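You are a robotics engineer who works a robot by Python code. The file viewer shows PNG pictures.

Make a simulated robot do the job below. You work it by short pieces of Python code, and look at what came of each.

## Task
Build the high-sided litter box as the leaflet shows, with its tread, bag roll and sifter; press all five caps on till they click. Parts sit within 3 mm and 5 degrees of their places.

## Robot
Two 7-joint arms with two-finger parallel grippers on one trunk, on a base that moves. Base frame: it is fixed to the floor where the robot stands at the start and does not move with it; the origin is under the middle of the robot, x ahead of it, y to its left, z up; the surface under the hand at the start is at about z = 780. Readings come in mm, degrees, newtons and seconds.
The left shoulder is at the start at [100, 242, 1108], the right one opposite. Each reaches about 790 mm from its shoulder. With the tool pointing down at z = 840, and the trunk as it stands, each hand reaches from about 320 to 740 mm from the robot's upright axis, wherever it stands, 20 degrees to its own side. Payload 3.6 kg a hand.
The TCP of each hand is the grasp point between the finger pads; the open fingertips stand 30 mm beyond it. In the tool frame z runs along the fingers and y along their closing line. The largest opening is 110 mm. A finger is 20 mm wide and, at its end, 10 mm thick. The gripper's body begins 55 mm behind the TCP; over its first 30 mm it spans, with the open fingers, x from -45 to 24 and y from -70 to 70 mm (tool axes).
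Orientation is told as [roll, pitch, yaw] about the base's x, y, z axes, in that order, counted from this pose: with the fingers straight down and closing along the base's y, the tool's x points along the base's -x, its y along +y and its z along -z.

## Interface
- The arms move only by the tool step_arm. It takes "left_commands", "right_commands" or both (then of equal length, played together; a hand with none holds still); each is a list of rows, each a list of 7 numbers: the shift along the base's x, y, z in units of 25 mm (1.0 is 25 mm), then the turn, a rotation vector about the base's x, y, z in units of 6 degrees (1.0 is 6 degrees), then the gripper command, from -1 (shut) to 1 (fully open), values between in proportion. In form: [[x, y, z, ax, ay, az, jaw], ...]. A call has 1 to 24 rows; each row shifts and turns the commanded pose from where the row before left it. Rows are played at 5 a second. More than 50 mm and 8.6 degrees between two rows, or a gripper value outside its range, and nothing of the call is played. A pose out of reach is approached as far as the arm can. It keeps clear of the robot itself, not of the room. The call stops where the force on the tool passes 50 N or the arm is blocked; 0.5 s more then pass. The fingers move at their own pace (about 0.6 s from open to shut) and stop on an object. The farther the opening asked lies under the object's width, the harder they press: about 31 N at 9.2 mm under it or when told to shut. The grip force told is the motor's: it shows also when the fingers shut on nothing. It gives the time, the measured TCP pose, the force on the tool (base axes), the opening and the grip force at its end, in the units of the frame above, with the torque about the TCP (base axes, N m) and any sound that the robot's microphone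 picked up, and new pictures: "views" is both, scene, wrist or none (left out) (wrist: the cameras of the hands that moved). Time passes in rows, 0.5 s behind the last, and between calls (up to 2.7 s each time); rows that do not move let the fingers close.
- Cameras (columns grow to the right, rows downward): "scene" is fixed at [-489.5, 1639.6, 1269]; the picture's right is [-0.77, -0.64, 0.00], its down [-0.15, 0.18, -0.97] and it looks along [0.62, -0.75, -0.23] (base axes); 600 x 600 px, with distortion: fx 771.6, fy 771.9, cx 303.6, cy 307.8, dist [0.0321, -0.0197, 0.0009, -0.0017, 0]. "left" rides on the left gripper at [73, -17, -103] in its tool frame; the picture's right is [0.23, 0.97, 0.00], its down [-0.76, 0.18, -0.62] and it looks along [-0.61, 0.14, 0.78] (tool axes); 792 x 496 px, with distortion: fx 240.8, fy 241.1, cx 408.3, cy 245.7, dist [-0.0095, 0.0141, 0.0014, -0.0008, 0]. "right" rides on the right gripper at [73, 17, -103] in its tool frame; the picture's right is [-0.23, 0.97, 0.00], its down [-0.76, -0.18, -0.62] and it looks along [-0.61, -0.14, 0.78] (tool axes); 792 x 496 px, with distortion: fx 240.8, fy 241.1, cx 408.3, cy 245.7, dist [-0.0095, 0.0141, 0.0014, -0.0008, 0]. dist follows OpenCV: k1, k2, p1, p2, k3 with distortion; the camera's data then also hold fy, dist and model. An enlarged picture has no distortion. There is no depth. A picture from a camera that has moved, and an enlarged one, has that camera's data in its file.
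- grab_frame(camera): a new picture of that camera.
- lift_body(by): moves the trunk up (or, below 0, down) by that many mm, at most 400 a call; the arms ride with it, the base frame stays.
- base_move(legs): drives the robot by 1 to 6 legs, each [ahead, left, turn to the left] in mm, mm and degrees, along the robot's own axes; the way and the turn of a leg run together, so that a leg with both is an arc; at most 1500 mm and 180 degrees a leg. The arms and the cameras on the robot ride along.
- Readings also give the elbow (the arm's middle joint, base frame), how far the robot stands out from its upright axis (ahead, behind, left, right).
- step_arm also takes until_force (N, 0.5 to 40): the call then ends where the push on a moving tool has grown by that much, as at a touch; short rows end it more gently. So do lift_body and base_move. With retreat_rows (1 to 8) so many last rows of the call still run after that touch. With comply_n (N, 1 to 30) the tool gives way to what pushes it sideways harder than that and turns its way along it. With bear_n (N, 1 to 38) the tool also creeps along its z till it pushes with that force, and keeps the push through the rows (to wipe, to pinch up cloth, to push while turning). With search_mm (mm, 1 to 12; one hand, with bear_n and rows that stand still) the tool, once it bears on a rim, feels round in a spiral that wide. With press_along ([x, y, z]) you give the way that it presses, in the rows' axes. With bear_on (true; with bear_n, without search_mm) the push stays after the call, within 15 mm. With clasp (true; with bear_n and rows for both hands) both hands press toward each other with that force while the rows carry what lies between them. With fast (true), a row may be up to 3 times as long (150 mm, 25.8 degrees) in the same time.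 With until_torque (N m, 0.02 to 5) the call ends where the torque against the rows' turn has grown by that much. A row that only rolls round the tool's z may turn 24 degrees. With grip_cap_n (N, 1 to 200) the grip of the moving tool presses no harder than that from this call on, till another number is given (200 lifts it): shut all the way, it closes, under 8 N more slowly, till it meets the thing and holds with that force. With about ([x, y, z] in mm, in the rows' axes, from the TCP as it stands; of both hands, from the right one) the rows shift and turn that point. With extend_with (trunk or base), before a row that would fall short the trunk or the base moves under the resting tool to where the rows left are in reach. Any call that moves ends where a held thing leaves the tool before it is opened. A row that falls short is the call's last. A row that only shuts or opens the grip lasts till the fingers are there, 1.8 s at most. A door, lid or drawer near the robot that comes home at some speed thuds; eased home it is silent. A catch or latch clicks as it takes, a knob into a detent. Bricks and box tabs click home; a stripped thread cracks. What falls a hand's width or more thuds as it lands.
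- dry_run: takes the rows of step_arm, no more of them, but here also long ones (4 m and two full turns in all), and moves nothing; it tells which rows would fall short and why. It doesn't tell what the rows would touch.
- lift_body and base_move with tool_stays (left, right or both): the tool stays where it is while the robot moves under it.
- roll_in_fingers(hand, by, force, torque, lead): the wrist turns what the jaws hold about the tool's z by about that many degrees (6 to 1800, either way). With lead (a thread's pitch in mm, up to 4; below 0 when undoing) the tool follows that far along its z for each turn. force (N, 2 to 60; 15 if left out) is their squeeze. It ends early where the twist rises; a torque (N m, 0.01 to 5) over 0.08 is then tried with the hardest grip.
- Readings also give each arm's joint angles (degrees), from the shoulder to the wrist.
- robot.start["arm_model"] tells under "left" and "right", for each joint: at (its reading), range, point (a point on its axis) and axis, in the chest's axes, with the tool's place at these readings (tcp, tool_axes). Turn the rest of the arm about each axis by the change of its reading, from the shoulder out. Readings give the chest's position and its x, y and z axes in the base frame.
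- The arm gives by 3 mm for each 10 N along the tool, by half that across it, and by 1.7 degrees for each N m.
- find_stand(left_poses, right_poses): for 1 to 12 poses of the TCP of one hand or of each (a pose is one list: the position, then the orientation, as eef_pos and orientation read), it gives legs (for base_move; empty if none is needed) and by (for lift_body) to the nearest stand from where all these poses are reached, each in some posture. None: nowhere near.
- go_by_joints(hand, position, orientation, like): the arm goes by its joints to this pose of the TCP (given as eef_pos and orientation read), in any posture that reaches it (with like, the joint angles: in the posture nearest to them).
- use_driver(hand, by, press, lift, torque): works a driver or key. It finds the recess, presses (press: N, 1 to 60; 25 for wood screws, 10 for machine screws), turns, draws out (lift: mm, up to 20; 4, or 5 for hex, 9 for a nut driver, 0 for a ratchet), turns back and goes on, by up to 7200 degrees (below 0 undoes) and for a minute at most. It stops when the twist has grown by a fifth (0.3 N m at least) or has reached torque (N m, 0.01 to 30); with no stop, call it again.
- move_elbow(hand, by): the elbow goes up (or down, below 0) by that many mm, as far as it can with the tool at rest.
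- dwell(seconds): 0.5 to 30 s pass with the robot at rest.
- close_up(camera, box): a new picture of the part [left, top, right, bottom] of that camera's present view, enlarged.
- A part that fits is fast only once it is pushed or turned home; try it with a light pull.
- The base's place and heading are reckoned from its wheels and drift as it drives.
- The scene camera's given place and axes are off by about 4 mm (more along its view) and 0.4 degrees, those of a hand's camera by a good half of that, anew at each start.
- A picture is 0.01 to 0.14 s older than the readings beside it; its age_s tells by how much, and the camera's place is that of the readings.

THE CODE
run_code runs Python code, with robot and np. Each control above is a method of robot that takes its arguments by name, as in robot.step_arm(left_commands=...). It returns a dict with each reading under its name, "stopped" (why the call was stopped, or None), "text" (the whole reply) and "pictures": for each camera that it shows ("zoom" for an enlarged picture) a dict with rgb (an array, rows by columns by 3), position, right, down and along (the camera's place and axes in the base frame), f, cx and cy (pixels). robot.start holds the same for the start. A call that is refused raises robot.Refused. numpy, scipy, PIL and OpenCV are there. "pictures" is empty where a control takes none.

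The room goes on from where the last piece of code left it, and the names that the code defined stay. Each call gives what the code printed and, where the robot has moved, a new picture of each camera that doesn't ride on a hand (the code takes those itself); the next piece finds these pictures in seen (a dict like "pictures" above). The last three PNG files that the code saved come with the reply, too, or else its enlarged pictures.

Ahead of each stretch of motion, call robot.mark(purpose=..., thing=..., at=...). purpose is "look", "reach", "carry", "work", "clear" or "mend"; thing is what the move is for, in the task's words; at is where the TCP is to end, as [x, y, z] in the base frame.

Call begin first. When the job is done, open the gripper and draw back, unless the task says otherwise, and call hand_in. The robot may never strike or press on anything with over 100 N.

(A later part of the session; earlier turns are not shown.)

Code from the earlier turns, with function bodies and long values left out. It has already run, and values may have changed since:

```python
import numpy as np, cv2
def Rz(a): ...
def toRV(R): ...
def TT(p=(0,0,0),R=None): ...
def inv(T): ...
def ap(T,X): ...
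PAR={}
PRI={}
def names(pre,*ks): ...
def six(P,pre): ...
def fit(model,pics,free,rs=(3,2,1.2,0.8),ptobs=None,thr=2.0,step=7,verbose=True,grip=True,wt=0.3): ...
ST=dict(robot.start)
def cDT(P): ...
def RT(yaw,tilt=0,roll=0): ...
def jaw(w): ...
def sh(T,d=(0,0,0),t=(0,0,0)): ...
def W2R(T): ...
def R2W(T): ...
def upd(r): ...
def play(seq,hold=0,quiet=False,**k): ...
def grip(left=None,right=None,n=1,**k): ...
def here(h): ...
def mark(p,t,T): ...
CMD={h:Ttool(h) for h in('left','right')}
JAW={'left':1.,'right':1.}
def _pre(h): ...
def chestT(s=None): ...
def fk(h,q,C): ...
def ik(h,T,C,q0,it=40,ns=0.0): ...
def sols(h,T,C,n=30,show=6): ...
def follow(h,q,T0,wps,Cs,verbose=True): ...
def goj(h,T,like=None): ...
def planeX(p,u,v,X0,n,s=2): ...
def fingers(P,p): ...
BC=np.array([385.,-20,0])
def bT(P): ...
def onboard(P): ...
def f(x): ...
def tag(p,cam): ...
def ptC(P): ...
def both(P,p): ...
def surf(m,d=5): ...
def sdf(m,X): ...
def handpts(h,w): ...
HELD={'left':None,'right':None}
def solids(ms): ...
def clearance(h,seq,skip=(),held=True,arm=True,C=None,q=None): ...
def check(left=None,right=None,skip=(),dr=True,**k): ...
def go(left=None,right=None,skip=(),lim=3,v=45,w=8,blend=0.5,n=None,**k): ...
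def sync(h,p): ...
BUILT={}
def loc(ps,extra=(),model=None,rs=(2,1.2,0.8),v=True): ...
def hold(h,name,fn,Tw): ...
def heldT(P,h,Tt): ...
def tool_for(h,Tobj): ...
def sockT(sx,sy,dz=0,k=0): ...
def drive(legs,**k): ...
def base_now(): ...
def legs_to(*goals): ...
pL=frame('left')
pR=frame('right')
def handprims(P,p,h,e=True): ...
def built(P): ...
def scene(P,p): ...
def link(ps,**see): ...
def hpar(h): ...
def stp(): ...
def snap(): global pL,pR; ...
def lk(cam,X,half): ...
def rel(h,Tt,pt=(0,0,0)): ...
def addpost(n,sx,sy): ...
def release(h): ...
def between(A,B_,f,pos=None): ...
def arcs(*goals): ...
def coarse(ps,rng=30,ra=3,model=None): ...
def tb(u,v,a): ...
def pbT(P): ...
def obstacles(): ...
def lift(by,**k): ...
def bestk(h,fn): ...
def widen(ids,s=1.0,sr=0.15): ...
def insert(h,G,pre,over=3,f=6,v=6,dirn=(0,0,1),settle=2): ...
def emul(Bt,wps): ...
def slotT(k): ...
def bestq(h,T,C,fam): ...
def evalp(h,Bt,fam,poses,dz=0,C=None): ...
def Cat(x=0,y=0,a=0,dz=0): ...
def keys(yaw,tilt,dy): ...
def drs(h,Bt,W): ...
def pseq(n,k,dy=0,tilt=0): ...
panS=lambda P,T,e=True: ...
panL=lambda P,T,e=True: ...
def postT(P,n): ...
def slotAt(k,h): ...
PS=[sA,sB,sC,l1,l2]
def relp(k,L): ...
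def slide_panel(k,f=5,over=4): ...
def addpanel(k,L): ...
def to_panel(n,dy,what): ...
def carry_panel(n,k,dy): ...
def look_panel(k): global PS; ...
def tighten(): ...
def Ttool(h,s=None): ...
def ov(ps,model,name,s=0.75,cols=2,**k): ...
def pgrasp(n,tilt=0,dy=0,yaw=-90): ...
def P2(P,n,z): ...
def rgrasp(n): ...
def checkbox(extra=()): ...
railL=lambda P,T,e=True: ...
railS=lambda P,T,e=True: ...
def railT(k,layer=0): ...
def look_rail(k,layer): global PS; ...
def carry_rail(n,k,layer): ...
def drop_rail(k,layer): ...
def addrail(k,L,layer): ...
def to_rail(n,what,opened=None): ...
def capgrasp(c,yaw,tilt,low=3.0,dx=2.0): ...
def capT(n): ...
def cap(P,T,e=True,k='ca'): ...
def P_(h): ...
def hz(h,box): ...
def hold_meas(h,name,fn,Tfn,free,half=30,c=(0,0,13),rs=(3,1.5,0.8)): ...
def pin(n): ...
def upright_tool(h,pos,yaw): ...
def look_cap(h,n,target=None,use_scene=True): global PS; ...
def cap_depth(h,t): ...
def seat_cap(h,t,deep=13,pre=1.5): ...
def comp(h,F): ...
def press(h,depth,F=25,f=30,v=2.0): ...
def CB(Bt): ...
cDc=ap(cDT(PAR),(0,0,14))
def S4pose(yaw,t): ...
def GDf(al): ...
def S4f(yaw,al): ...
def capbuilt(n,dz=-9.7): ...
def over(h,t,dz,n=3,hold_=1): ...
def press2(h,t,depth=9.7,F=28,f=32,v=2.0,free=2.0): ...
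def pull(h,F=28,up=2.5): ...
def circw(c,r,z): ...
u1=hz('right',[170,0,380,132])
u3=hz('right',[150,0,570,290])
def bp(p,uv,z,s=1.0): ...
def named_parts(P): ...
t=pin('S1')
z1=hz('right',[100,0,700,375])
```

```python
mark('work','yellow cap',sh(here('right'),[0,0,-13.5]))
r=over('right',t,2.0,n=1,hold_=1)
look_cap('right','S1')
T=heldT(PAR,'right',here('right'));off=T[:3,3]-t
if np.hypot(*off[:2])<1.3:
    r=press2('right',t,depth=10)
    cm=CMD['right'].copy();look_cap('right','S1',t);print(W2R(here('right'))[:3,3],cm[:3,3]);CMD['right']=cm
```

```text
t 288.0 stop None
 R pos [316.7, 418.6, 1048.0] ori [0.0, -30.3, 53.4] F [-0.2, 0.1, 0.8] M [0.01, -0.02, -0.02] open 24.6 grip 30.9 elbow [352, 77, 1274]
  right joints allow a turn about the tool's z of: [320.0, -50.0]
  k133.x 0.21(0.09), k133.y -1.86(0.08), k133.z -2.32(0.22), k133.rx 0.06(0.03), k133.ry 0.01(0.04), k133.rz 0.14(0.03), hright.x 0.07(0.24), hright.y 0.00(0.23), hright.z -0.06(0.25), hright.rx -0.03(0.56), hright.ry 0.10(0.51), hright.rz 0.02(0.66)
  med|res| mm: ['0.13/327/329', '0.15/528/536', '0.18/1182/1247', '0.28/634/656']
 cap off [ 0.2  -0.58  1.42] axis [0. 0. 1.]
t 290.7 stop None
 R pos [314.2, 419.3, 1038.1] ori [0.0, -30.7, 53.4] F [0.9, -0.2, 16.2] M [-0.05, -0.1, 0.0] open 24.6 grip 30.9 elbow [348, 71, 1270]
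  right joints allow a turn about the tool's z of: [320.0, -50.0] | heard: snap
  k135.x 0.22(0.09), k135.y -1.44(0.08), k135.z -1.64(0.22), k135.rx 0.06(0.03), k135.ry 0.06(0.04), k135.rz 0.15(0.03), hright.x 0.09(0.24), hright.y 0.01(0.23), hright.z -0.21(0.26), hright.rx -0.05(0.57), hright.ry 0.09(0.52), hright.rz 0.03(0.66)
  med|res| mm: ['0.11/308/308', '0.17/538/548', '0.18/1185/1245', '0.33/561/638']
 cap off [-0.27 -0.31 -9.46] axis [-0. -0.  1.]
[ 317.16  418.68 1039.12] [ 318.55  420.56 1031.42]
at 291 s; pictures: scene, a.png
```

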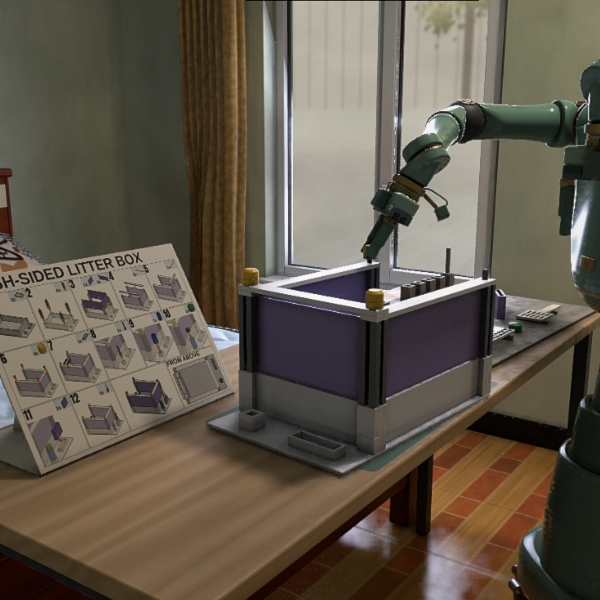

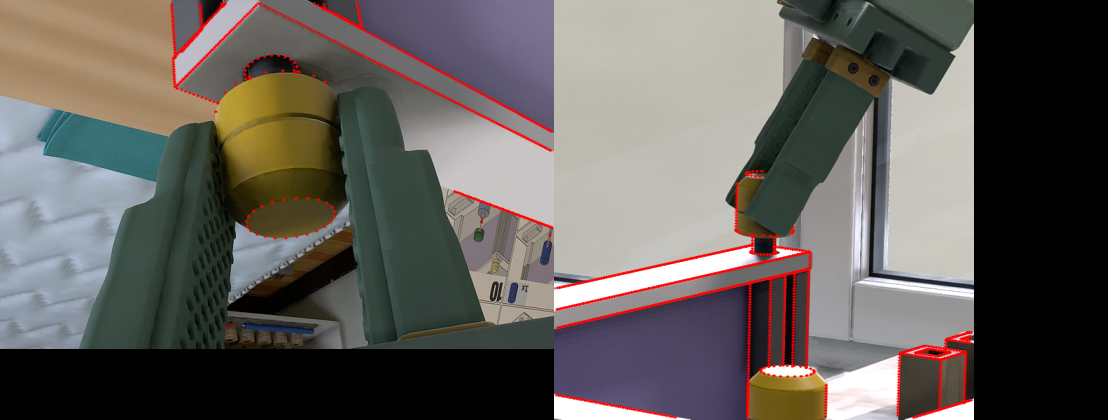

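```python
r=pull('right')
if ST['right_contact_force'][2]<-0.8:
    release('right');BUILT['C1']=capbuilt('S1',-9.6)
    T0=here('right');T1=sh(T0,[0,0,25],t=(0,0,-40))
    mark('clear','yellow cap',T1)
    grip(right=48,n=2)
    G=GDf(0);PD=sh(G,[0,0,75])
    W=[(T1,48),(TT((520,200,1090),RT(-10,12)),48),(TT((640,-20,1030),RT(-90,0)),48),(TT((690,-230,960),RT(-165,0)),46),(PD,46)]
    follow('right',np.array(ST['right_joint angles']),here('right'),[w[0] for w in W]+[G],R2W(chestT()))
    seq,d,ok=check(right=W+[(G,42)],skip=('C1','cD'));print(d,ok)
```

```text
t 292.2 stop None
 R pos [315.0, 417.5, 1039.7] ori [-0.1, -30.5, 53.5] F [1.6, -0.1, -1.1] M [0.01, -0.19, -0.03] open 24.6 grip 30.5 elbow [347, 75, 1267]
  right joints allow a turn about the tool's z of: [320.0, -50.0]
t 293.0 stop None
 R pos [314.1, 418.8, 1041.6] ori [-0.1, -29.9, 53.6] F [0.6, -0.6, -0.2] M [-0.01, 0.02, -0.01] open 47.8 grip 0.0 elbow [346, 75, 1269]
  right joints allow a turn about the tool's z of: [320.0, -50.0]
  wp 0 [ 110    0 -111   71 -120   76 -127] minmargin 21 err 0.0 elbow [ 374   45 1327] low 1293
  wp 1 [ 110   29 -110   79 -117  100 -105] minmargin 25 err 0.0 elbow [ 474  -79 1319] low 1319
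  wp 2 [  98   66 -101   84 -118   99  -54] minmargin 37 err 0.0 elbow [ 497 -269 1259] low 1259
  wp 3 [  71   86  -84   75 -112   85   -3] minmargin 45 err 0.0 elbow [ 453 -371 1238] low 1238
  wp 4 [ 53  84 -82  62 -96  69  13] minmargin 55 err 0.0 elbow [ 451 -372 1221] low 1221
  wp 5 [ 44  73 -79  47 -88  62   8] minmargin 45 err 0.0 elbow [ 459 -337 1169] low 1169
 clear right (35 rows): finger-table 3@34, finger-board 14@34, finger-S1 20@0, body-sp 22@34, finger-Rfar 22@0, finger-Wfar 37@0 | q [54, 73, -95, 47, -80, 59, 7] margin 22
3.3121803664092795 True
at 293 s; pictures: scene
```

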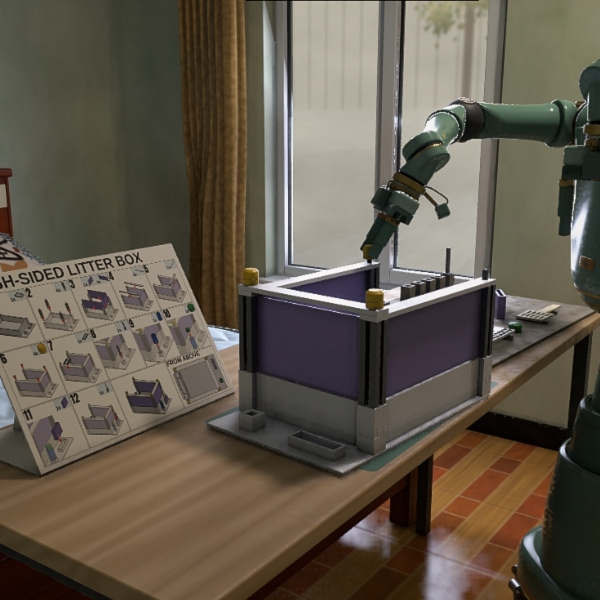

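```python
mark('reach','yellow cap',G)
r=go(right=W,skip=('C1',))
```

```text
clear right (34 rows): finger-S1 21@0, finger-Rfar 25@0, body-sp 39@33, finger-Wfar 40@0, finger-sp 56@33, finger-rack 56@33 | q [65, 85, -95, 62, -93, 68, 13] margin 22
t 301.6 stop None
 R pos [686.5, -267.4, 886.9] ori [0.2, 0.1, 173.1] F [0.6, 0.8, 0.0] M [-0.01, 0.02, 0.01] open 45.9 grip 0.0 elbow [454, -344, 1229]
  right joints allow a turn about the tool's z of: [150.0, -180.0]
at 302 s; pictures: scene
```

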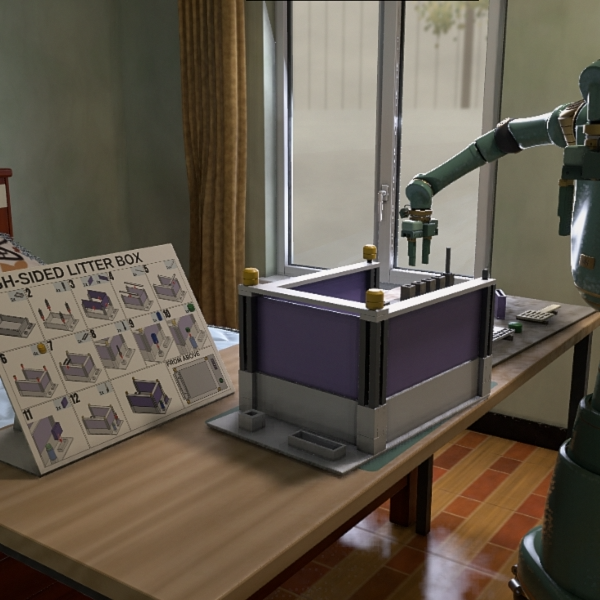

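```python
snap();z1=hz('right',[100,0,700,375]);z2=lk('right',cDc,35)
ov([z1,z2],scene,'b.png',0.7);print([k for k in PAR if k.startswith('cD')])
widen([pR['pid']]);loc([z1],model=scene,rs=(4,3,2));
for k in [k for k in PAR if k.startswith('cD')]: PRI[k]=(PAR[k],4)
loc([z1,z2],extra=[k for k in PAR if k.startswith('cD')],model=scene,rs=(3,2,1.2,0.8))
ov([z1,z2],scene,'a.png',0.7);print(here('right')[:3,3],PD[:3,3])
```

```text
['cD.x', 'cD.y', 'cD.a']
  k140.x 0.24(0.42), k140.y 1.18(0.36), k140.z -0.82(0.65), k140.rx -0.05(0.14), k140.ry -0.02(0.14), k140.rz 0.00(0.12)
  med|res| mm: ['0.39/124/134']
  k140.x -0.40(0.59), k140.y 0.80(0.37), k140.z -0.32(0.63), k140.rx -0.02(0.14), k140.ry -0.02(0.14), k140.rz -0.04(0.13), cD.x 679.37(0.46), cD.y -301.74(0.39), cD.a -10.02(0.89)
  med|res| mm: ['0.17/124/135', '0.12/69/69']
[ 688.89 -303.37  887.07] [ 693.88 -306.2   887.81]
at 302 s; pictures: b.png, a.png
```

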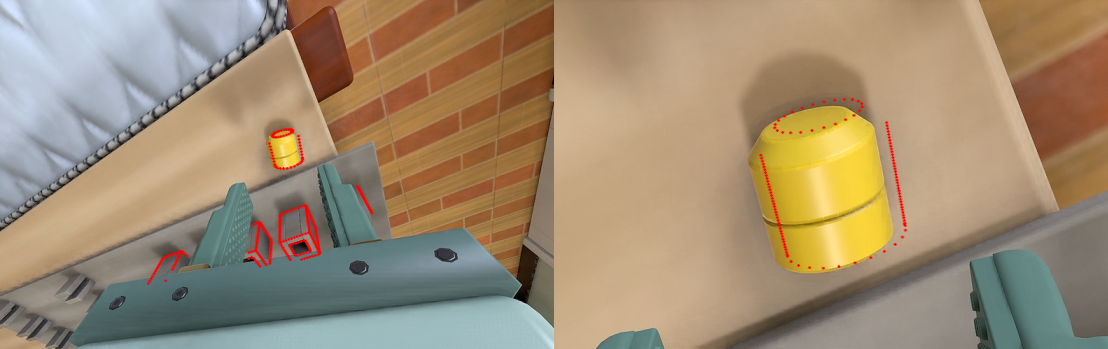

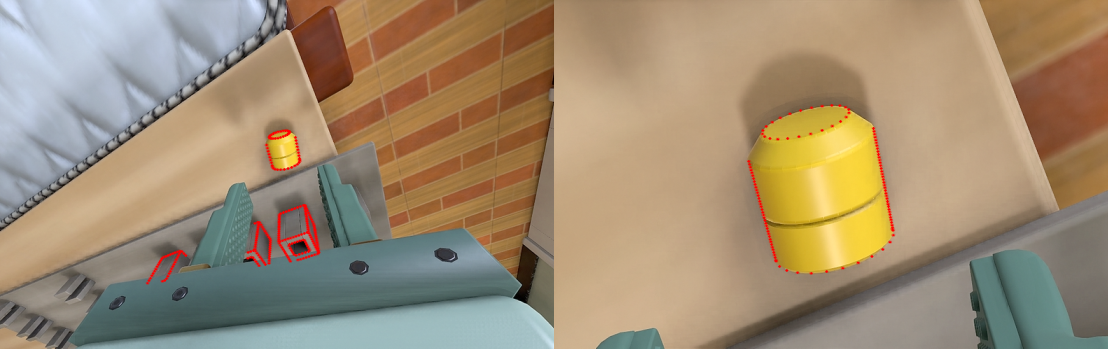

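```python
a=cDT(PAR)[:3,2];cDc=ap(cDT(PAR),(0,0,12.5));ycD=np.degrees(np.arctan2(a[1],a[0]))
G=GDf(0)
r=go(right=[(sh(G,[0,0,25]),44),(sh(G,[0,0,4]),44)],skip=('cD',),lim=2,v=20)
```

```text
clear right (5 rows): finger-table 7@4, finger-board 12@4, body-sp 18@1, body-rack 40@4, finger-rack 45@2, finger-sp 46@2 | q [54, 74, -95, 49, -80, 58, 9] margin 46
t 303.0 stop None
 R pos [690.0, -267.6, 818.9] ori [-0.2, -0.3, 173.1] F [-0.4, 0.3, -0.7] M [0.03, 0.01, -0.02] open 44.1 grip 0.1 elbow [465, -304, 1185]
  right joints allow a turn about the tool's z of: [170.0, -180.0]
at 303 s; pictures: scene
```

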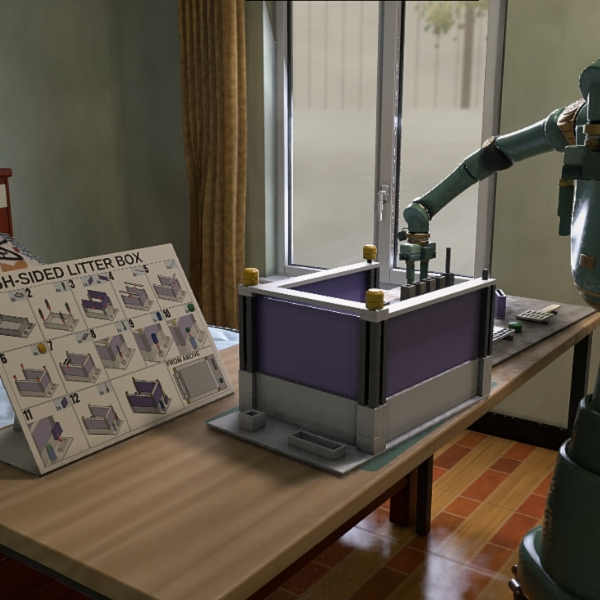

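```python
snap();z1=hz('right',[100,0,700,375]);z2=lk('right',cDc,35)
widen([pR['pid']]);loc([z1,z2],model=scene,rs=(3,2,1.2,0.8))
ov([z1,z2],scene,'a.png',0.7);print(ap(inv(G),here('right')[:3,3]),here('right')[:3,3]-G[:3,3],toRV(inv(G)[:3,:3]@here('right')[:3,:3]))
```

```text
k142.x -1.54(0.36), k142.y -0.38(0.16), k142.z -0.71(0.64), k142.rx 0.00(0.15), k142.ry -0.02(0.15), k142.rz 0.00(0.15)
  med|res| mm: ['0.16/46/55', '0.11/70/71']
[ 1.12 -0.69 -5.86] [1.22 0.49 5.86] [ 0.13 -0.35  0.01]
at 303 s; pictures: a.png
```

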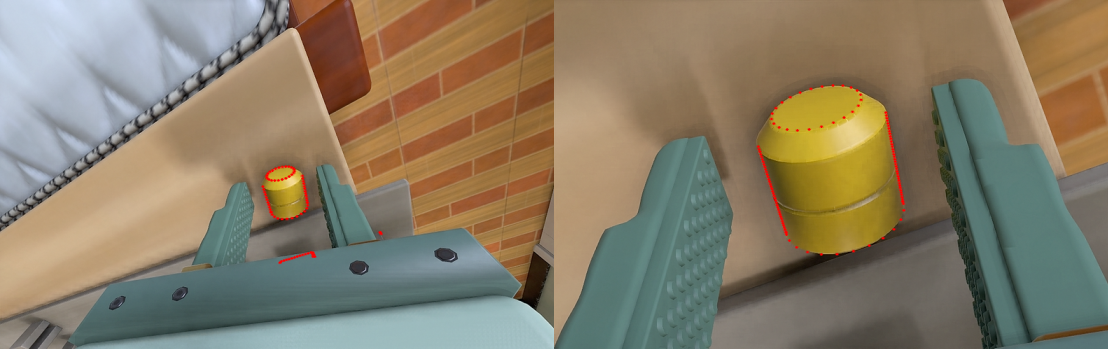

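```python
r=play({'right':[(W2R(G),jaw(44))]*2+[(W2R(G),-1.)]*3});JAW['right']=-1.
for k in ['cD.x','cD.y','cD.a']: PRI[k]=(PAR[k],1.5)
z=hold_meas('right','cD',lambda P,T,e=True:cap(P,T,e),lambda:cDT(PAR),['cD.x','cD.y','cD.a'])
print(HELD['right'][2]);ov([z],scene,'a.png',0.5)
t=pin('S4')
def cap_tool(h,pos,yaw):
    # cap upright at pos, tool z heading yaw
    X=six(PAR,'h'+h)@HELD[h][2];T=inv(X);y0=np.degrees(np.arctan2(T[1,2],T[0,2]))
    return TT(pos,Rz(yaw-y0))@inv(X)
T0=here('right');T1=sh(T0,[6,0,130])
for yf in(100,115,130):
    A4=cap_tool('right',t+[0,0,12],yf)
    W=[sh(T0,[0,0,30]),T1,TT((660,-60,1030),RT(25,25)@Rz(180)),TT((500,240,1070),RT(75,62)@Rz(180)),sh(A4,[110,-40,40]),sh(A4,[0,0,8]),A4]
    follow('right',np.array(ST['right_joint angles']),here('right'),W,R2W(chestT()))
    seq,d,ok=check(right=W);print(yf,d,ok)
```

```text
t 304.4 stop None
 R pos [689.8, -268.1, 811.5] ori [0.3, 0.0, 173.2] F [0.5, -0.1, 0.1] M [0.0, 0.0, 0.01] open 24.5 grip 31.2 elbow [463, -302, 1182]
  right joints allow a turn about the tool's z of: [170.0, -180.0]
  k144.x -0.31(0.82), k144.y 0.43(0.82), k144.z 0.03(0.72), k144.rx -0.01(0.14), k144.ry 0.00(0.15), k144.rz 0.01(0.14), cD.x 680.36(0.83), cD.y -301.01(0.88), cD.a -9.89(1.13)
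  med|res| mm: ['0.06/31/33', '0.21/36/40']
 in hand [-12.75  -0.2   20.64] tool err [ 1.21  0.58 -0.35]
[[ -0.    -0.     1.   -12.75]
 [ -0.01  -1.    -0.    -0.2 ]
 [  1.    -0.01   0.    20.64]
 [  0.     0.     0.     1.  ]]
  wp 0 [ 56  78 -93  55 -86  61  11] minmargin 50 err 0.0 elbow [ 461 -349 1202] low 1193
  wp 1 [  58   89  -78   67 -102   78   12] minmargin 56 err 0.0 elbow [ 444 -386 1245] low 1212
  wp 2 [  70   82  -73  105 -137   79   28] minmargin 27 err 0.1 elbow [ 464 -353 1238] low 1238
  wp 3 [  54   48  -55  109 -159   51   21] minmargin 5 err 0.2 elbow [ 473 -209 1122] low 1122
  wp 4 [  17   -9  -29  104 -152   42  -46] minmargin 0 err 6.9 elbow [205 -92 967] low 965
  wp 5 [  11  -22  -37   91 -159   29  -47] minmargin 1 err 0.2 elbow [130 -73 982] low 969
  wp 6 [  11  -21  -37   90 -157   27  -47] minmargin 2 err 0.2 elbow [133 -75 980] low 980
 clear right (28 rows): held-table 11@0, held-S4 14@27, finger-table 15@0, held-board 15@0, finger-board 16@0, finger-S4 18@27 | q [11, -21, -38, 90, -157, 27, -47] margin 0
 dry: right hand would fall short: row 17, 18, 19, 20, 21, 22, 23, 24 (row 17: joint 5 at its end (1 is at the shoulder); short by 40.0 mm and 5.0 degrees; another posture of the arm reaches the last pose; with extend_with the robot looks for a place from which the rows are in reach)
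100 11.437637955006721 False
  wp 0 [ 56  78 -93  55 -86  61  11] minmargin 50 err 0.0 elbow [ 461 -349 1202] low 1193
  wp 1 [  58   89  -78   67 -102   78   12] minmargin 56 err 0.0 elbow [ 444 -386 1245] low 1212
  wp 2 [  70   82  -73  105 -137   79   28] minmargin 27 err 0.1 elbow [ 464 -353 1238] low 1238
  wp 3 [  54   48  -55  109 -159   51   21] minmargin 5 err 0.2 elbow [ 473 -209 1122] low 1122
  wp 4 [  41   15  -53   97 -111   22  -39] minmargin 6 err 0.1 elbow [ 367  -95 1024] low 1009
  wp 5 [  33   -3  -53   87 -131   22  -38] minmargin 20 err 0.1 elbow [268 -53 995] low 995
  wp 6 [  33   -3  -54   86 -128   20  -39] minmargin 20 err 0.1 elbow [270 -54 995] low 995
 clear right (28 rows): held-table 11@0, held-S4 14@27, finger-table 15@0, held-board 15@0, finger-board 15@0, finger-S4 18@27 | q [35, -2, -57, 86, -130, 18, -33] margin 5
115 11.392975107288976 True
  wp 0 [ 56  78 -93  55 -86  61  11] minmargin 50 err 0.0 elbow [ 461 -349 1202] low 1193
  wp 1 [  58   89  -78   67 -102   78   12] minmargin 56 err 0.0 elbow [ 444 -386 1245] low 1212
  wp 2 [  70   82  -73  105 -137   79   28] minmargin 27 err 0.1 elbow [ 464 -353 1238] low 1238
  wp 3 [  54   48  -55  109 -159   51   21] minmargin 5 err 0.2 elbow [ 473 -209 1122] low 1122
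  wp 4 [ 49  16 -56  85 -71  38 -81] minmargin 8 err 0.2 elbow [ 388  -73 1053] low 1053
  wp 5 [ 48   2 -65  77 -71  25 -80] minmargin 25 err 0.0 elbow [ 331  -25 1043] low 1043
  wp 6 [ 48   2 -65  76 -70  25 -83] minmargin 25 err 0.0 elbow [ 328  -26 1040] low 1040
 clear right (29 rows): held-table 11@0, held-S4 14@28, finger-table 15@0, held-board 15@0, finger-board 16@0, finger-S4 18@28 | q [48, 2, -65, 76, -70, 25, -83] margin 5
130 11.493567106653245 True
at 304 s; pictures: scene, a.png
```

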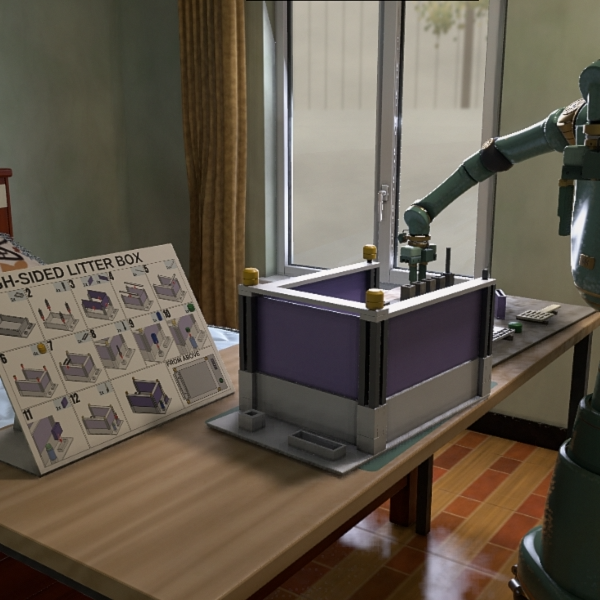

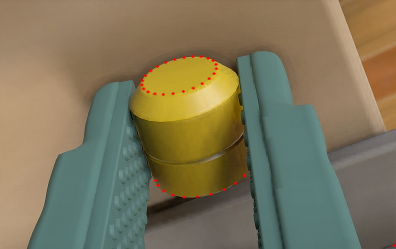

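```python
for yf,y2,y3 in[(135,45,100),(140,55,110),(135,60,115)]:
    A4=cap_tool('right',t+[0,0,14],yf)
    W=[sh(T0,[0,0,30]),T1,TT((640,-40,1030),RT(y2,18)@Rz(180)),TT((470,250,1070),RT(y3,55)@Rz(180)),sh(A4,[90,-40,35]),sh(A4,[0,0,8]),A4]
    follow('right',np.array(ST['right_joint angles']),here('right'),W,R2W(chestT()))
    seq,d,ok=check(right=W);print(yf,d,ok)
```

```text
wp 0 [ 56  78 -93  55 -86  61  11] minmargin 50 err 0.0 elbow [ 461 -349 1202] low 1193
  wp 1 [  58   89  -78   67 -102   78   12] minmargin 56 err 0.0 elbow [ 444 -386 1245] low 1212
  wp 2 [  70   79  -71  101 -127   83    2] minmargin 37 err 0.0 elbow [ 471 -340 1233] low 1233
  wp 3 [  76   50  -79   99 -106   39  -18] minmargin 35 err 0.0 elbow [ 498 -192 1194] low 1194
  wp 4 [ 52  14 -59  82 -65  41 -87] minmargin 37 err 0.0 elbow [ 388  -61 1060] low 1060
  wp 5 [ 51   1 -65  73 -65  33 -89] minmargin 24 err 0.0 elbow [ 333  -15 1052] low 1052
  wp 6 [ 50   1 -65  72 -64  33 -92] minmargin 24 err 0.0 elbow [ 330  -16 1049] low 1049
 clear right (29 rows): held-table 11@0, finger-table 15@0, held-board 15@0, finger-board 16@0, held-S4 16@28, body-sp 19@0 | q [49, 0, -63, 72, -68, 35, -90] margin 23
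135 11.493567106653245 True
  wp 0 [ 56  78 -93  55 -86  61  11] minmargin 50 err 0.0 elbow [ 461 -349 1202] low 1193
  wp 1 [  58   89  -78   67 -102   78   12] minmargin 56 err 0.0 elbow [ 444 -386 1245] low 1212
  wp 2 [  68   79  -68  100 -123   81  -10] minmargin 41 err 0.0 elbow [ 469 -342 1232] low 1232
  wp 3 [ 72  48 -72  93 -92  48 -44] minmargin 39 err 0.0 elbow [ 494 -184 1180] low 1180
  wp 4 [ 53  12 -58  76 -64  50 -94] minmargin 35 err 0.0 elbow [ 385  -49 1067] low 1067
  wp 5 [ 52   0 -64  67 -63  42 -96] minmargin 23 err 0.0 elbow [ 330   -5 1059] low 1059
  wp 6 [ 52  -1 -64  66 -62  42 -98] minmargin 22 err 0.0 elbow [ 328   -5 1058] low 1058
 clear right (30 rows): held-table 12@0, finger-table 15@0, held-board 15@0, finger-board 16@0, held-S4 16@29, body-sp 19@0 | q [51, -1, -62, 66, -66, 44, -97] margin 22
140 11.545605534707192 True
  wp 0 [ 56  78 -93  55 -86  61  11] minmargin 50 err 0.0 elbow [ 461 -349 1202] low 1193
  wp 1 [  58   89  -78   67 -102   78   12] minmargin 56 err 0.0 elbow [ 444 -386 1245] low 1212
  wp 2 [  67   79  -67   99 -121   81  -16] minmargin 43 err 0.0 elbow [ 469 -343 1232] low 1232
  wp 3 [ 71  47 -70  89 -88  53 -55] minmargin 41 err 0.0 elbow [ 492 -177 1176] low 1176
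  wp 4 [ 51  14 -58  82 -67  42 -87] minmargin 37 err 0.0 elbow [ 386  -61 1059] low 1059
  wp 5 [ 50   1 -64  73 -66  33 -89] minmargin 24 err 0.0 elbow [ 332  -15 1051] low 1051
  wp 6 [ 50   1 -64  72 -65  33 -92] minmargin 24 err 0.0 elbow [ 329  -16 1048] low 1048
 clear right (30 rows): held-table 12@0, finger-table 15@0, held-board 15@0, held-S4 16@29, finger-board 16@0, body-sp 19@0 | q [48, 0, -62, 72, -69, 35, -90] margin 23
135 11.79494073674914 True
at 304 s; pictures: scene
```

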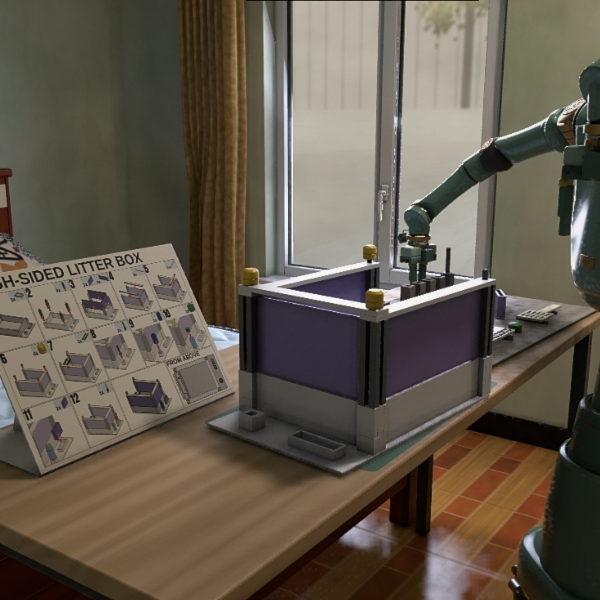

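```python
A4=cap_tool('right',t+[0,0,16],135)
W=[sh(T0,[0,0,30]),T1,TT((640,-40,1030),RT(45,18)@Rz(180)),TT((470,250,1075),RT(100,55)@Rz(180)),sh(A4,[90,-40,35]),sh(A4,[0,0,8]),A4]
mark('carry','yellow cap',sh(A4,[0,0,-26]))
r=go(right=W)
```

```text
clear right (29 rows): held-table 11@0, finger-table 15@0, held-board 15@0, finger-board 16@0, held-S4 18@28, body-sp 19@0 | q [49, 0, -63, 72, -68, 35, -90] margin 23
t 311.3 stop None
 R pos [90.2, 405.5, 1038.6] ori [-98.4, 89.6, -140.3] F [-0.2, 0.2, -0.5] M [0.0, 0.02, -0.01] open 24.5 grip 31.1 elbow [309, -4, 1045]
  right joints allow a turn about the tool's z of: [350.0, -80.0]
at 311 s; pictures: scene
```

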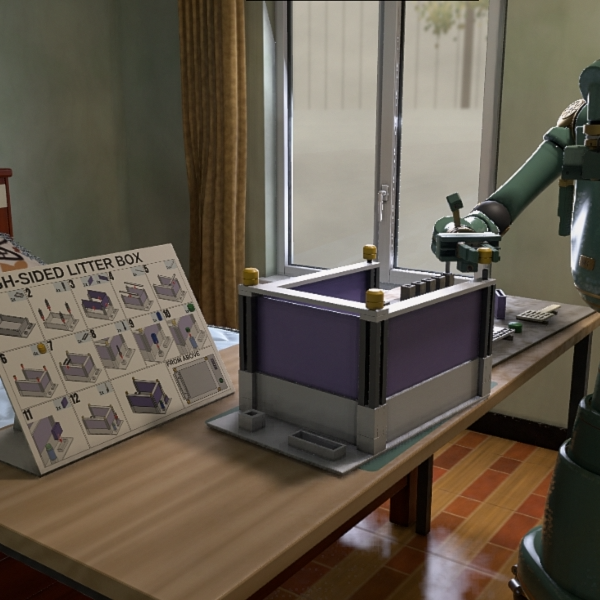

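```python
snap();z1=hz('right',[100,0,700,375]);ov([z1,pL],scene,'b.png',0.7)
widen([pR['pid']]);fit(scene,[z1],names(pR['pid']),rs=(5,3,2))
look_cap('right','S4')
```

```text
k146.x 0.26(0.49), k146.y 0.76(0.26), k146.z -1.61(0.48), k146.rx -0.31(0.07), k146.ry -0.13(0.09), k146.rz -0.08(0.08)
  med|res| mm: ['0.21/527/552']
  k146.x 0.83(0.24), k146.y 0.75(0.12), k146.z -1.75(0.24), k146.rx -0.27(0.04), k146.ry -0.17(0.06), k146.rz -0.02(0.04), hright.x -0.09(0.25), hright.y 0.16(0.28), hright.z -0.16(0.34), hright.rx -0.11(0.64), hright.ry 0.03(0.52), hright.rz 0.34(0.57)
  med|res| mm: ['0.08/213/245', '0.15/51/62', '0.18/761/801', '0.13/766/827']
 cap off [ 2.66  1.61 10.75] axis [0.   0.01 1.  ]
at 311 s; pictures: b.png, a.png
```

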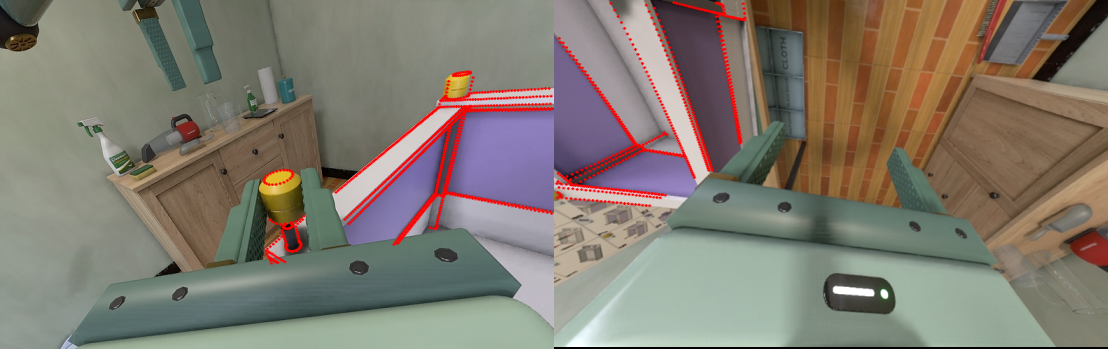

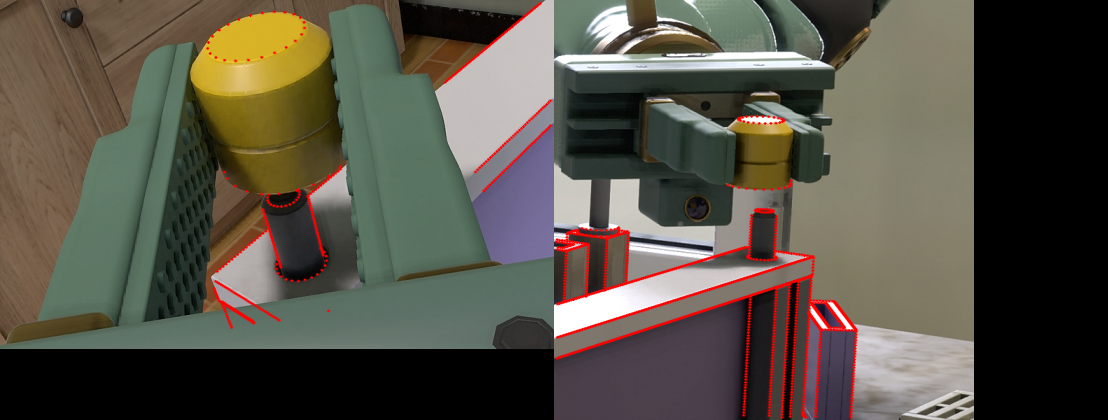

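```python
r=over('right',t,3.5)
```

```text
t 313.0 stop None
 R pos [88.3, 399.8, 1035.4] ori [-92.3, 89.8, -134.3] F [-0.1, 1.1, 0.3] M [0.01, 0.03, -0.05] open 24.5 grip 30.7 elbow [307, -8, 1040]
  right joints allow a turn about the tool's z of: [350.0, -80.0]
at 313 s; pictures: scene
```

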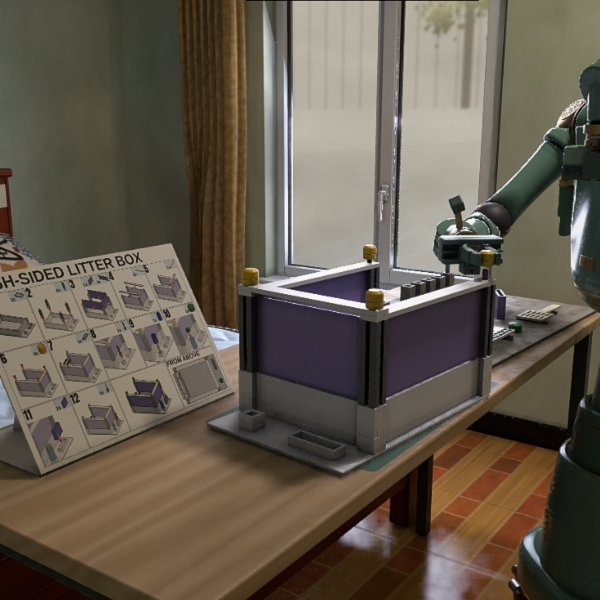

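```python
look_cap('right','S4');zz=lk('scene',t+[0,0,8],25)
ov([PS[0],zz],scene,'a.png',0.75);ov([PS[0],zz],None,'b.png',0.75)
```

```text
k148.x 0.33(0.24), k148.y 0.37(0.12), k148.z -1.07(0.24), k148.rx -0.24(0.04), k148.ry -0.21(0.06), k148.rz -0.07(0.04), hright.x -0.17(0.25), hright.y 0.03(0.28), hright.z 0.02(0.34), hright.rx -0.02(0.64), hright.ry 0.06(0.53), hright.rz 0.23(0.58)
  med|res| mm: ['0.10/250/278', '0.15/48/48', '0.18/769/808', '0.13/714/774']
 cap off [ 0.29 -3.48  5.62] axis [0.   0.01 1.  ]
at 313 s; pictures: a.png, b.png
```

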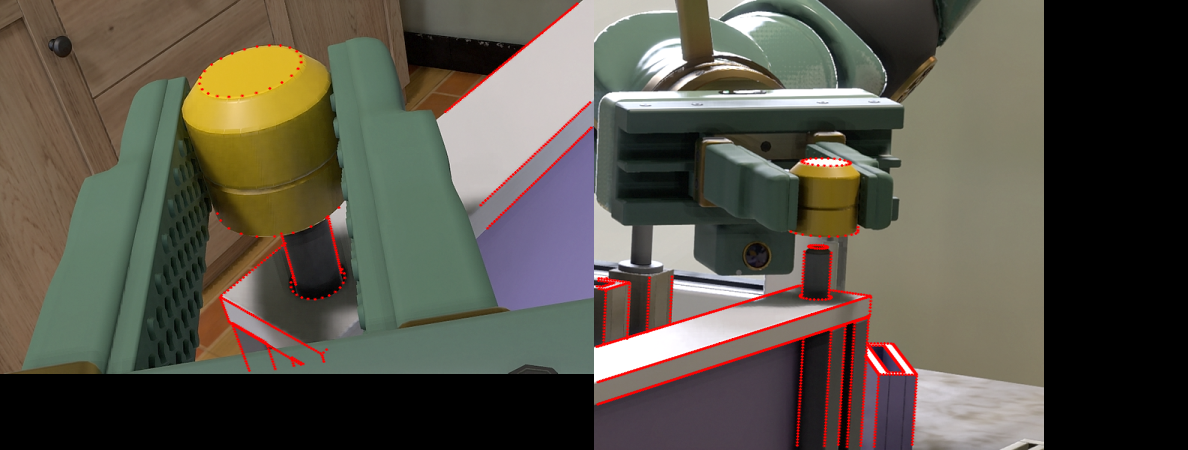

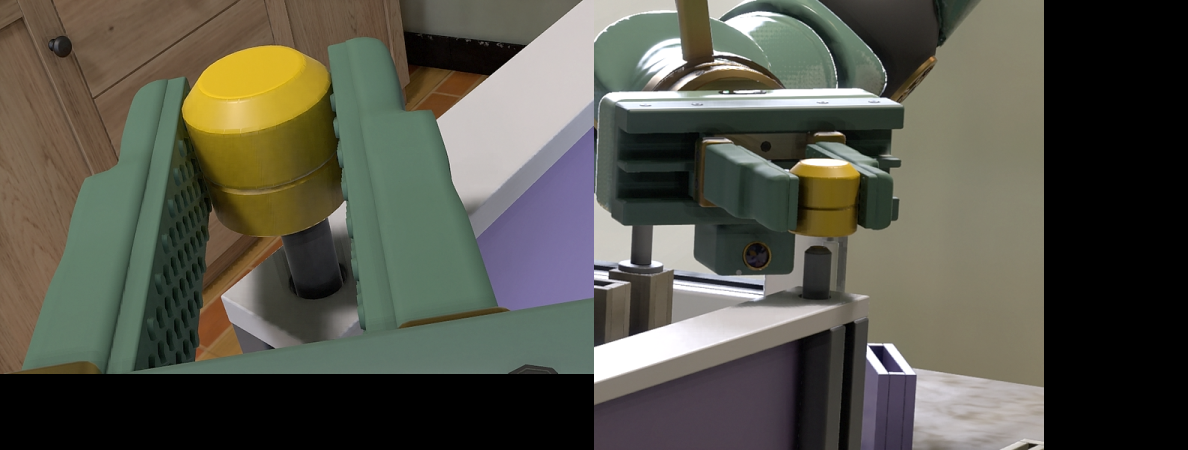

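```python
r=over('right',t,2.5,n=2,hold_=1)
```

```text
t 313.7 stop None
 R pos [86.8, 402.7, 1031.4] ori [-97.6, 89.8, -139.6] F [-0.8, -0.3, -0.7] M [0.02, 0.02, 0.03] open 24.5 grip 31.2 elbow [304, -7, 1040]
  right joints allow a turn about the tool's z of: [350.0, -80.0]
at 314 s; pictures: scene
```

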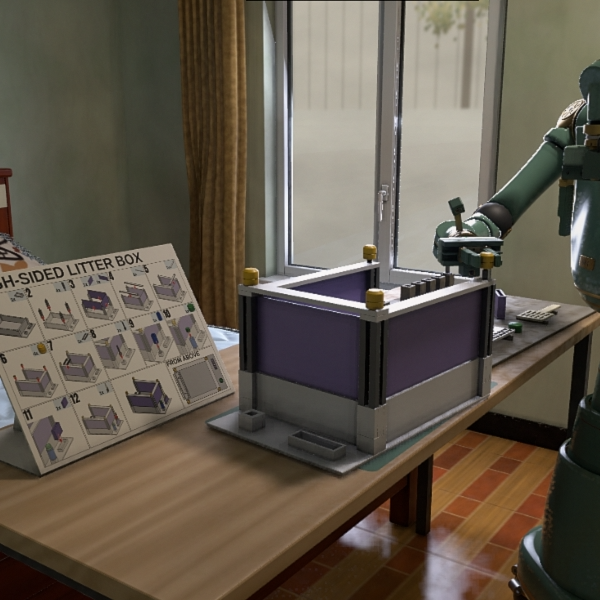

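```python
look_cap('right','S4')
T=heldT(PAR,'right',here('right'));off=T[:3,3]-t
if np.hypot(*off[:2])<1.3:
    mark('work','yellow cap',sh(here('right'),[0,0,-12.5]))
    r=press2('right',t,depth=10,F=40,f=26)
    cm=CMD['right'].copy();look_cap('right','S4',t);print(W2R(here('right'))[:3,3],cm[:3,3]);CMD['right']=cm
```

```text
k150.x 0.79(0.23), k150.y -0.31(0.12), k150.z -1.90(0.24), k150.rx -0.16(0.04), k150.ry -0.25(0.06), k150.rz -0.09(0.04), hright.x -0.09(0.25), hright.y 0.04(0.28), hright.z -0.10(0.34), hright.rx -0.03(0.64), hright.ry 0.08(0.53), hright.rz 0.19(0.59)
  med|res| mm: ['0.10/249/277', '0.16/49/51', '0.19/777/811', '0.13/690/748']
 cap off [-0.66 -0.92  2.49] axis [0. 0. 1.]
t 316.3 stop None
 R pos [86.5, 403.7, 1018.3] ori [-173.3, 89.3, 144.8] F [-0.8, 0.6, 13.6] M [0.03, 0.12, -0.05] open 24.5 grip 31.0 elbow [295, -5, 1035]
  right joints allow a turn about the tool's z of: [350.0, -70.0] | heard: snap
  k151.x 0.67(0.23), k151.y -0.07(0.12), k151.z -1.44(0.25), k151.rx -0.36(0.04), k151.ry -0.24(0.06), k151.rz -0.05(0.04), hright.x -0.15(0.25), hright.y 0.02(0.28), hright.z 0.03(0.33), hright.rx -0.02(0.64), hright.ry 0.04(0.53), hright.rz 0.16(0.60)
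  med|res| mm: ['0.10/241/257', '0.11/61/61', '0.15/813/841', '0.21/518/683']
 cap off [-0.78 -0.6  -9.93] axis [ 0.01 -0.01  1.  ]
[  88.47  403.39 1018.72] [  89.03  404.23 1012.79]
at 316 s; pictures: scene, a.png
```

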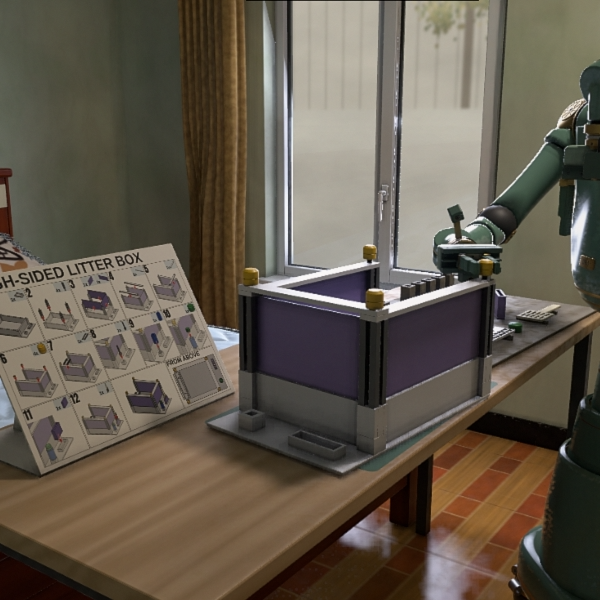

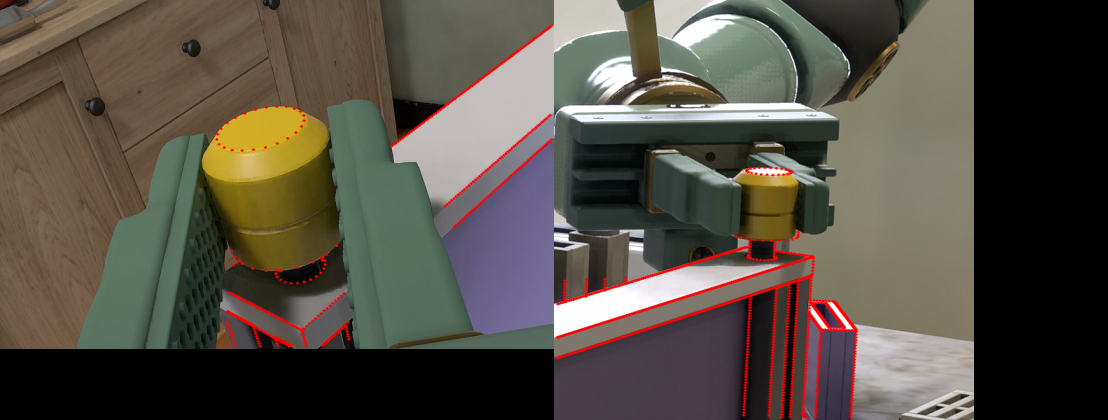

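```python
r=pull('right',F=40,up=2.5)
print({k:round(v,1) for k,v in PAR.items() if k.split('.')[0] in('td','gc','ho','ro','sp','rk','tr','bd','b')})
```

```text
t 317.8 stop None
 R pos [88.0, 403.5, 1022.3] ori [-129.6, 89.6, -171.6] F [-0.8, 0.3, -1.3] M [0.08, 0.12, 0.03] open 24.5 grip 31.1 elbow [301, -6, 1038]
  right joints allow a turn about the tool's z of: [350.0, -80.0]
{'tr.x': 245.2, 'tr.y': 577.7, 'tr.a': -1.0, 'tr.A': 329.9, 'tr.B': 250.2, 'tr.H': 858.7, 'tr.w': 31.7, 'tr.h': 15.2, 'tr.t': 10.8, 'tr.zb': 785.9, 'tr.sx': 72.0, 'tr.sy': 219.1, 'tr.sH': 809.6, 'tr.sw': 30.8, 'tr.sh': 15.1, 'tr.hx': -64.4, 'tr.hy': 217.7, 'tr.hl': 88.9, 'tr.hw': 29.0, 'tr.hH': 802.2, 'tr.ht': 3.5, 'tr.px': 59.7, 'tr.ye': 253.0, 'gc.r': 15.8, 'gc.h': 22.0, 'gc.c': 3.0, 'gc.x': 248.8, 'gc.y': -18.9, 'ro.x': 454.0, 'ro.y': -271.0, 'ro.r': 18.7, 'ro.h': 59.7, 'ro.hr': 7.5, 'ho.x': 350.6, 'ho.y': -142.6, 'ho.a': -55.1, 'ho.l': 78.7, 'ho.w': 19.7, 'ho.h': 59.6, 'ho.t': 5.6, 'td.x': 262.0, 'td.y': 127.6, 'td.a': 1.1, 'td.l': 197.7, 'td.w': 71.3, 'td.z': 806.3, 'td.t': 6.1, 'td.hs': 119.6, 'td.hr': 4.6, 'rk.x': 609.2, 'rk.y': -122.1, 'rk.a': 1.1, 'rk.d': 55.0, 'rk.w': 29.7, 'rk.h': 16.1, 'rk.z': 832.6, 'sp.r': 6.3, 'sp.top': 911.0, 'sp.cr': 13.6, 'sp.ct': 4.0, 'bd.x': 21.0, 'bd.y': -32.9, 'bd.a': -3.7}
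at 318 s; pictures: scene
```

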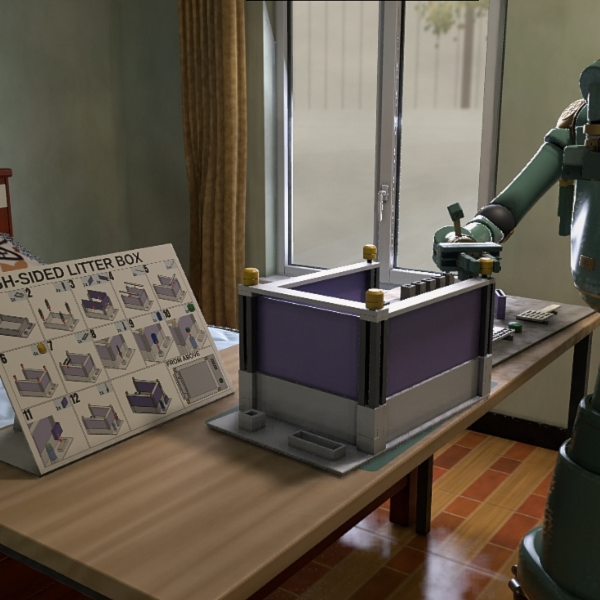

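```python
release('right');BUILT['C4']=capbuilt('S4',-9.9)
T0=here('right');T1=sh(T0,[0,0,10],t=(0,0,-60))
mark('clear','yellow cap',T1)
grip(right=48,n=2)
fit(scene,[u1,u3],['td.x','td.y','td.a','gc.x','gc.y'],rs=(6,4,2,1.2));ov([u1],scene,'a.png',0.7)
print(BC,ap(bT(PAR),BC))
tdT=lambda:P2(PAR,'td',PAR['td.z'])
GT=TT(tdT()[:3,3]+[0,0,20],RT(90+PAR['td.a'],0));PT=sh(GT,[0,0,95])
PBar=TT((478,28,930),RT(0,0)@Rz(180))
WR=[(T1,48),(TT((350,240,1060),RT(100,55)@Rz(180)),40),(TT((480,90,1010),RT(45,15)@Rz(180)),35),(PBar,30)]
L0=here('left')
WL=[(sh(L0,[20,-40,0]),95),(TT((20,290,1130),RT(90,0)),95),(TT((190,170,1020),RT(90,0)),95),(PT,95)]
follow('right',np.array(ST['right_joint angles']),here('right'),[w[0] for w in WR],R2W(chestT()))
follow('left',np.array(ST['left_joint angles']),here('left'),[w[0] for w in WL]+[GT],R2W(chestT()))
seq,d,ok=check(left=WL,right=WR,skip=('C4',));print(d,ok)
print(min(np.linalg.norm(a[0][:3,3]-b[0][:3,3]) for a,b in zip(seq['left'],seq['right'])))
```

```text
t 318.6 stop None
 R pos [88.3, 403.1, 1022.7] ori [-123.6, 89.6, -165.6] F [0.4, 0.1, 0.9] M [0.03, 0.0, 0.04] open 47.8 grip 0.0 elbow [300, -4, 1036]
  right joints allow a turn about the tool's z of: [350.0, -80.0]
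  td.x 262.57(0.15), td.y 122.29(0.18), td.a 1.46(0.17), gc.x 251.16(0.27), gc.y -24.86(0.28)
  med|res| mm: ['0.36/186/235', '0.59/286/312']
[385. -20.   0.] [406.03 -52.95   0.  ]
  wp 0 [ 46  11 -62  82 -65  35 -91] minmargin 27 err 0.0 elbow [ 360  -62 1035] low 1035
  wp 1 [ 104   44 -118  120   38  -28 -108] minmargin 24 err 0.0 elbow [ 498 -151 1282] low 1050
  wp 2 [ 82  58 -87 116  95 -95 -88] minmargin 20 err 0.0 elbow [ 499 -228 1218] low 1218
  wp 3 [ 68  61 -83 110 101 -95 -54] minmargin 28 err 0.0 elbow [ 488 -254 1184] low 1184
  wp 0 [  82   83  -65  121  140 -127  124] minmargin 23 err 0.1 elbow [-353  379 1258] low 1252
  wp 1 [ 135   55 -119  141  135  -91  147] minmargin 3 err 0.1 elbow [-238  408 1378] low 1263
  wp 2 [ 129   -2 -130  117  124  -49  151] minmargin 4 err 0.2 elbow [  36  304 1416] low 1391
  wp 3 [ 105  -14 -128   93  116  -58  159] minmargin 9 err 0.2 elbow [ 102  280 1293] low 1293
  wp 4 [  79   -9 -120   81   97  -72  160] minmargin 10 err 0.0 elbow [  79  292 1162] low 1162
 clear left (24 rows):  | q [105, -14, -128, 93, 116, -58, 158] margin 4
 clear right (24 rows): finger-Rnear 17@0, finger-S4 19@0, finger-Wnear 30@0 | q [82, 61, -100, 110, 101, -86, -55] margin 15
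16.546293675579797 True
235.31784922893664
at 319 s; pictures: scene, a.png
```

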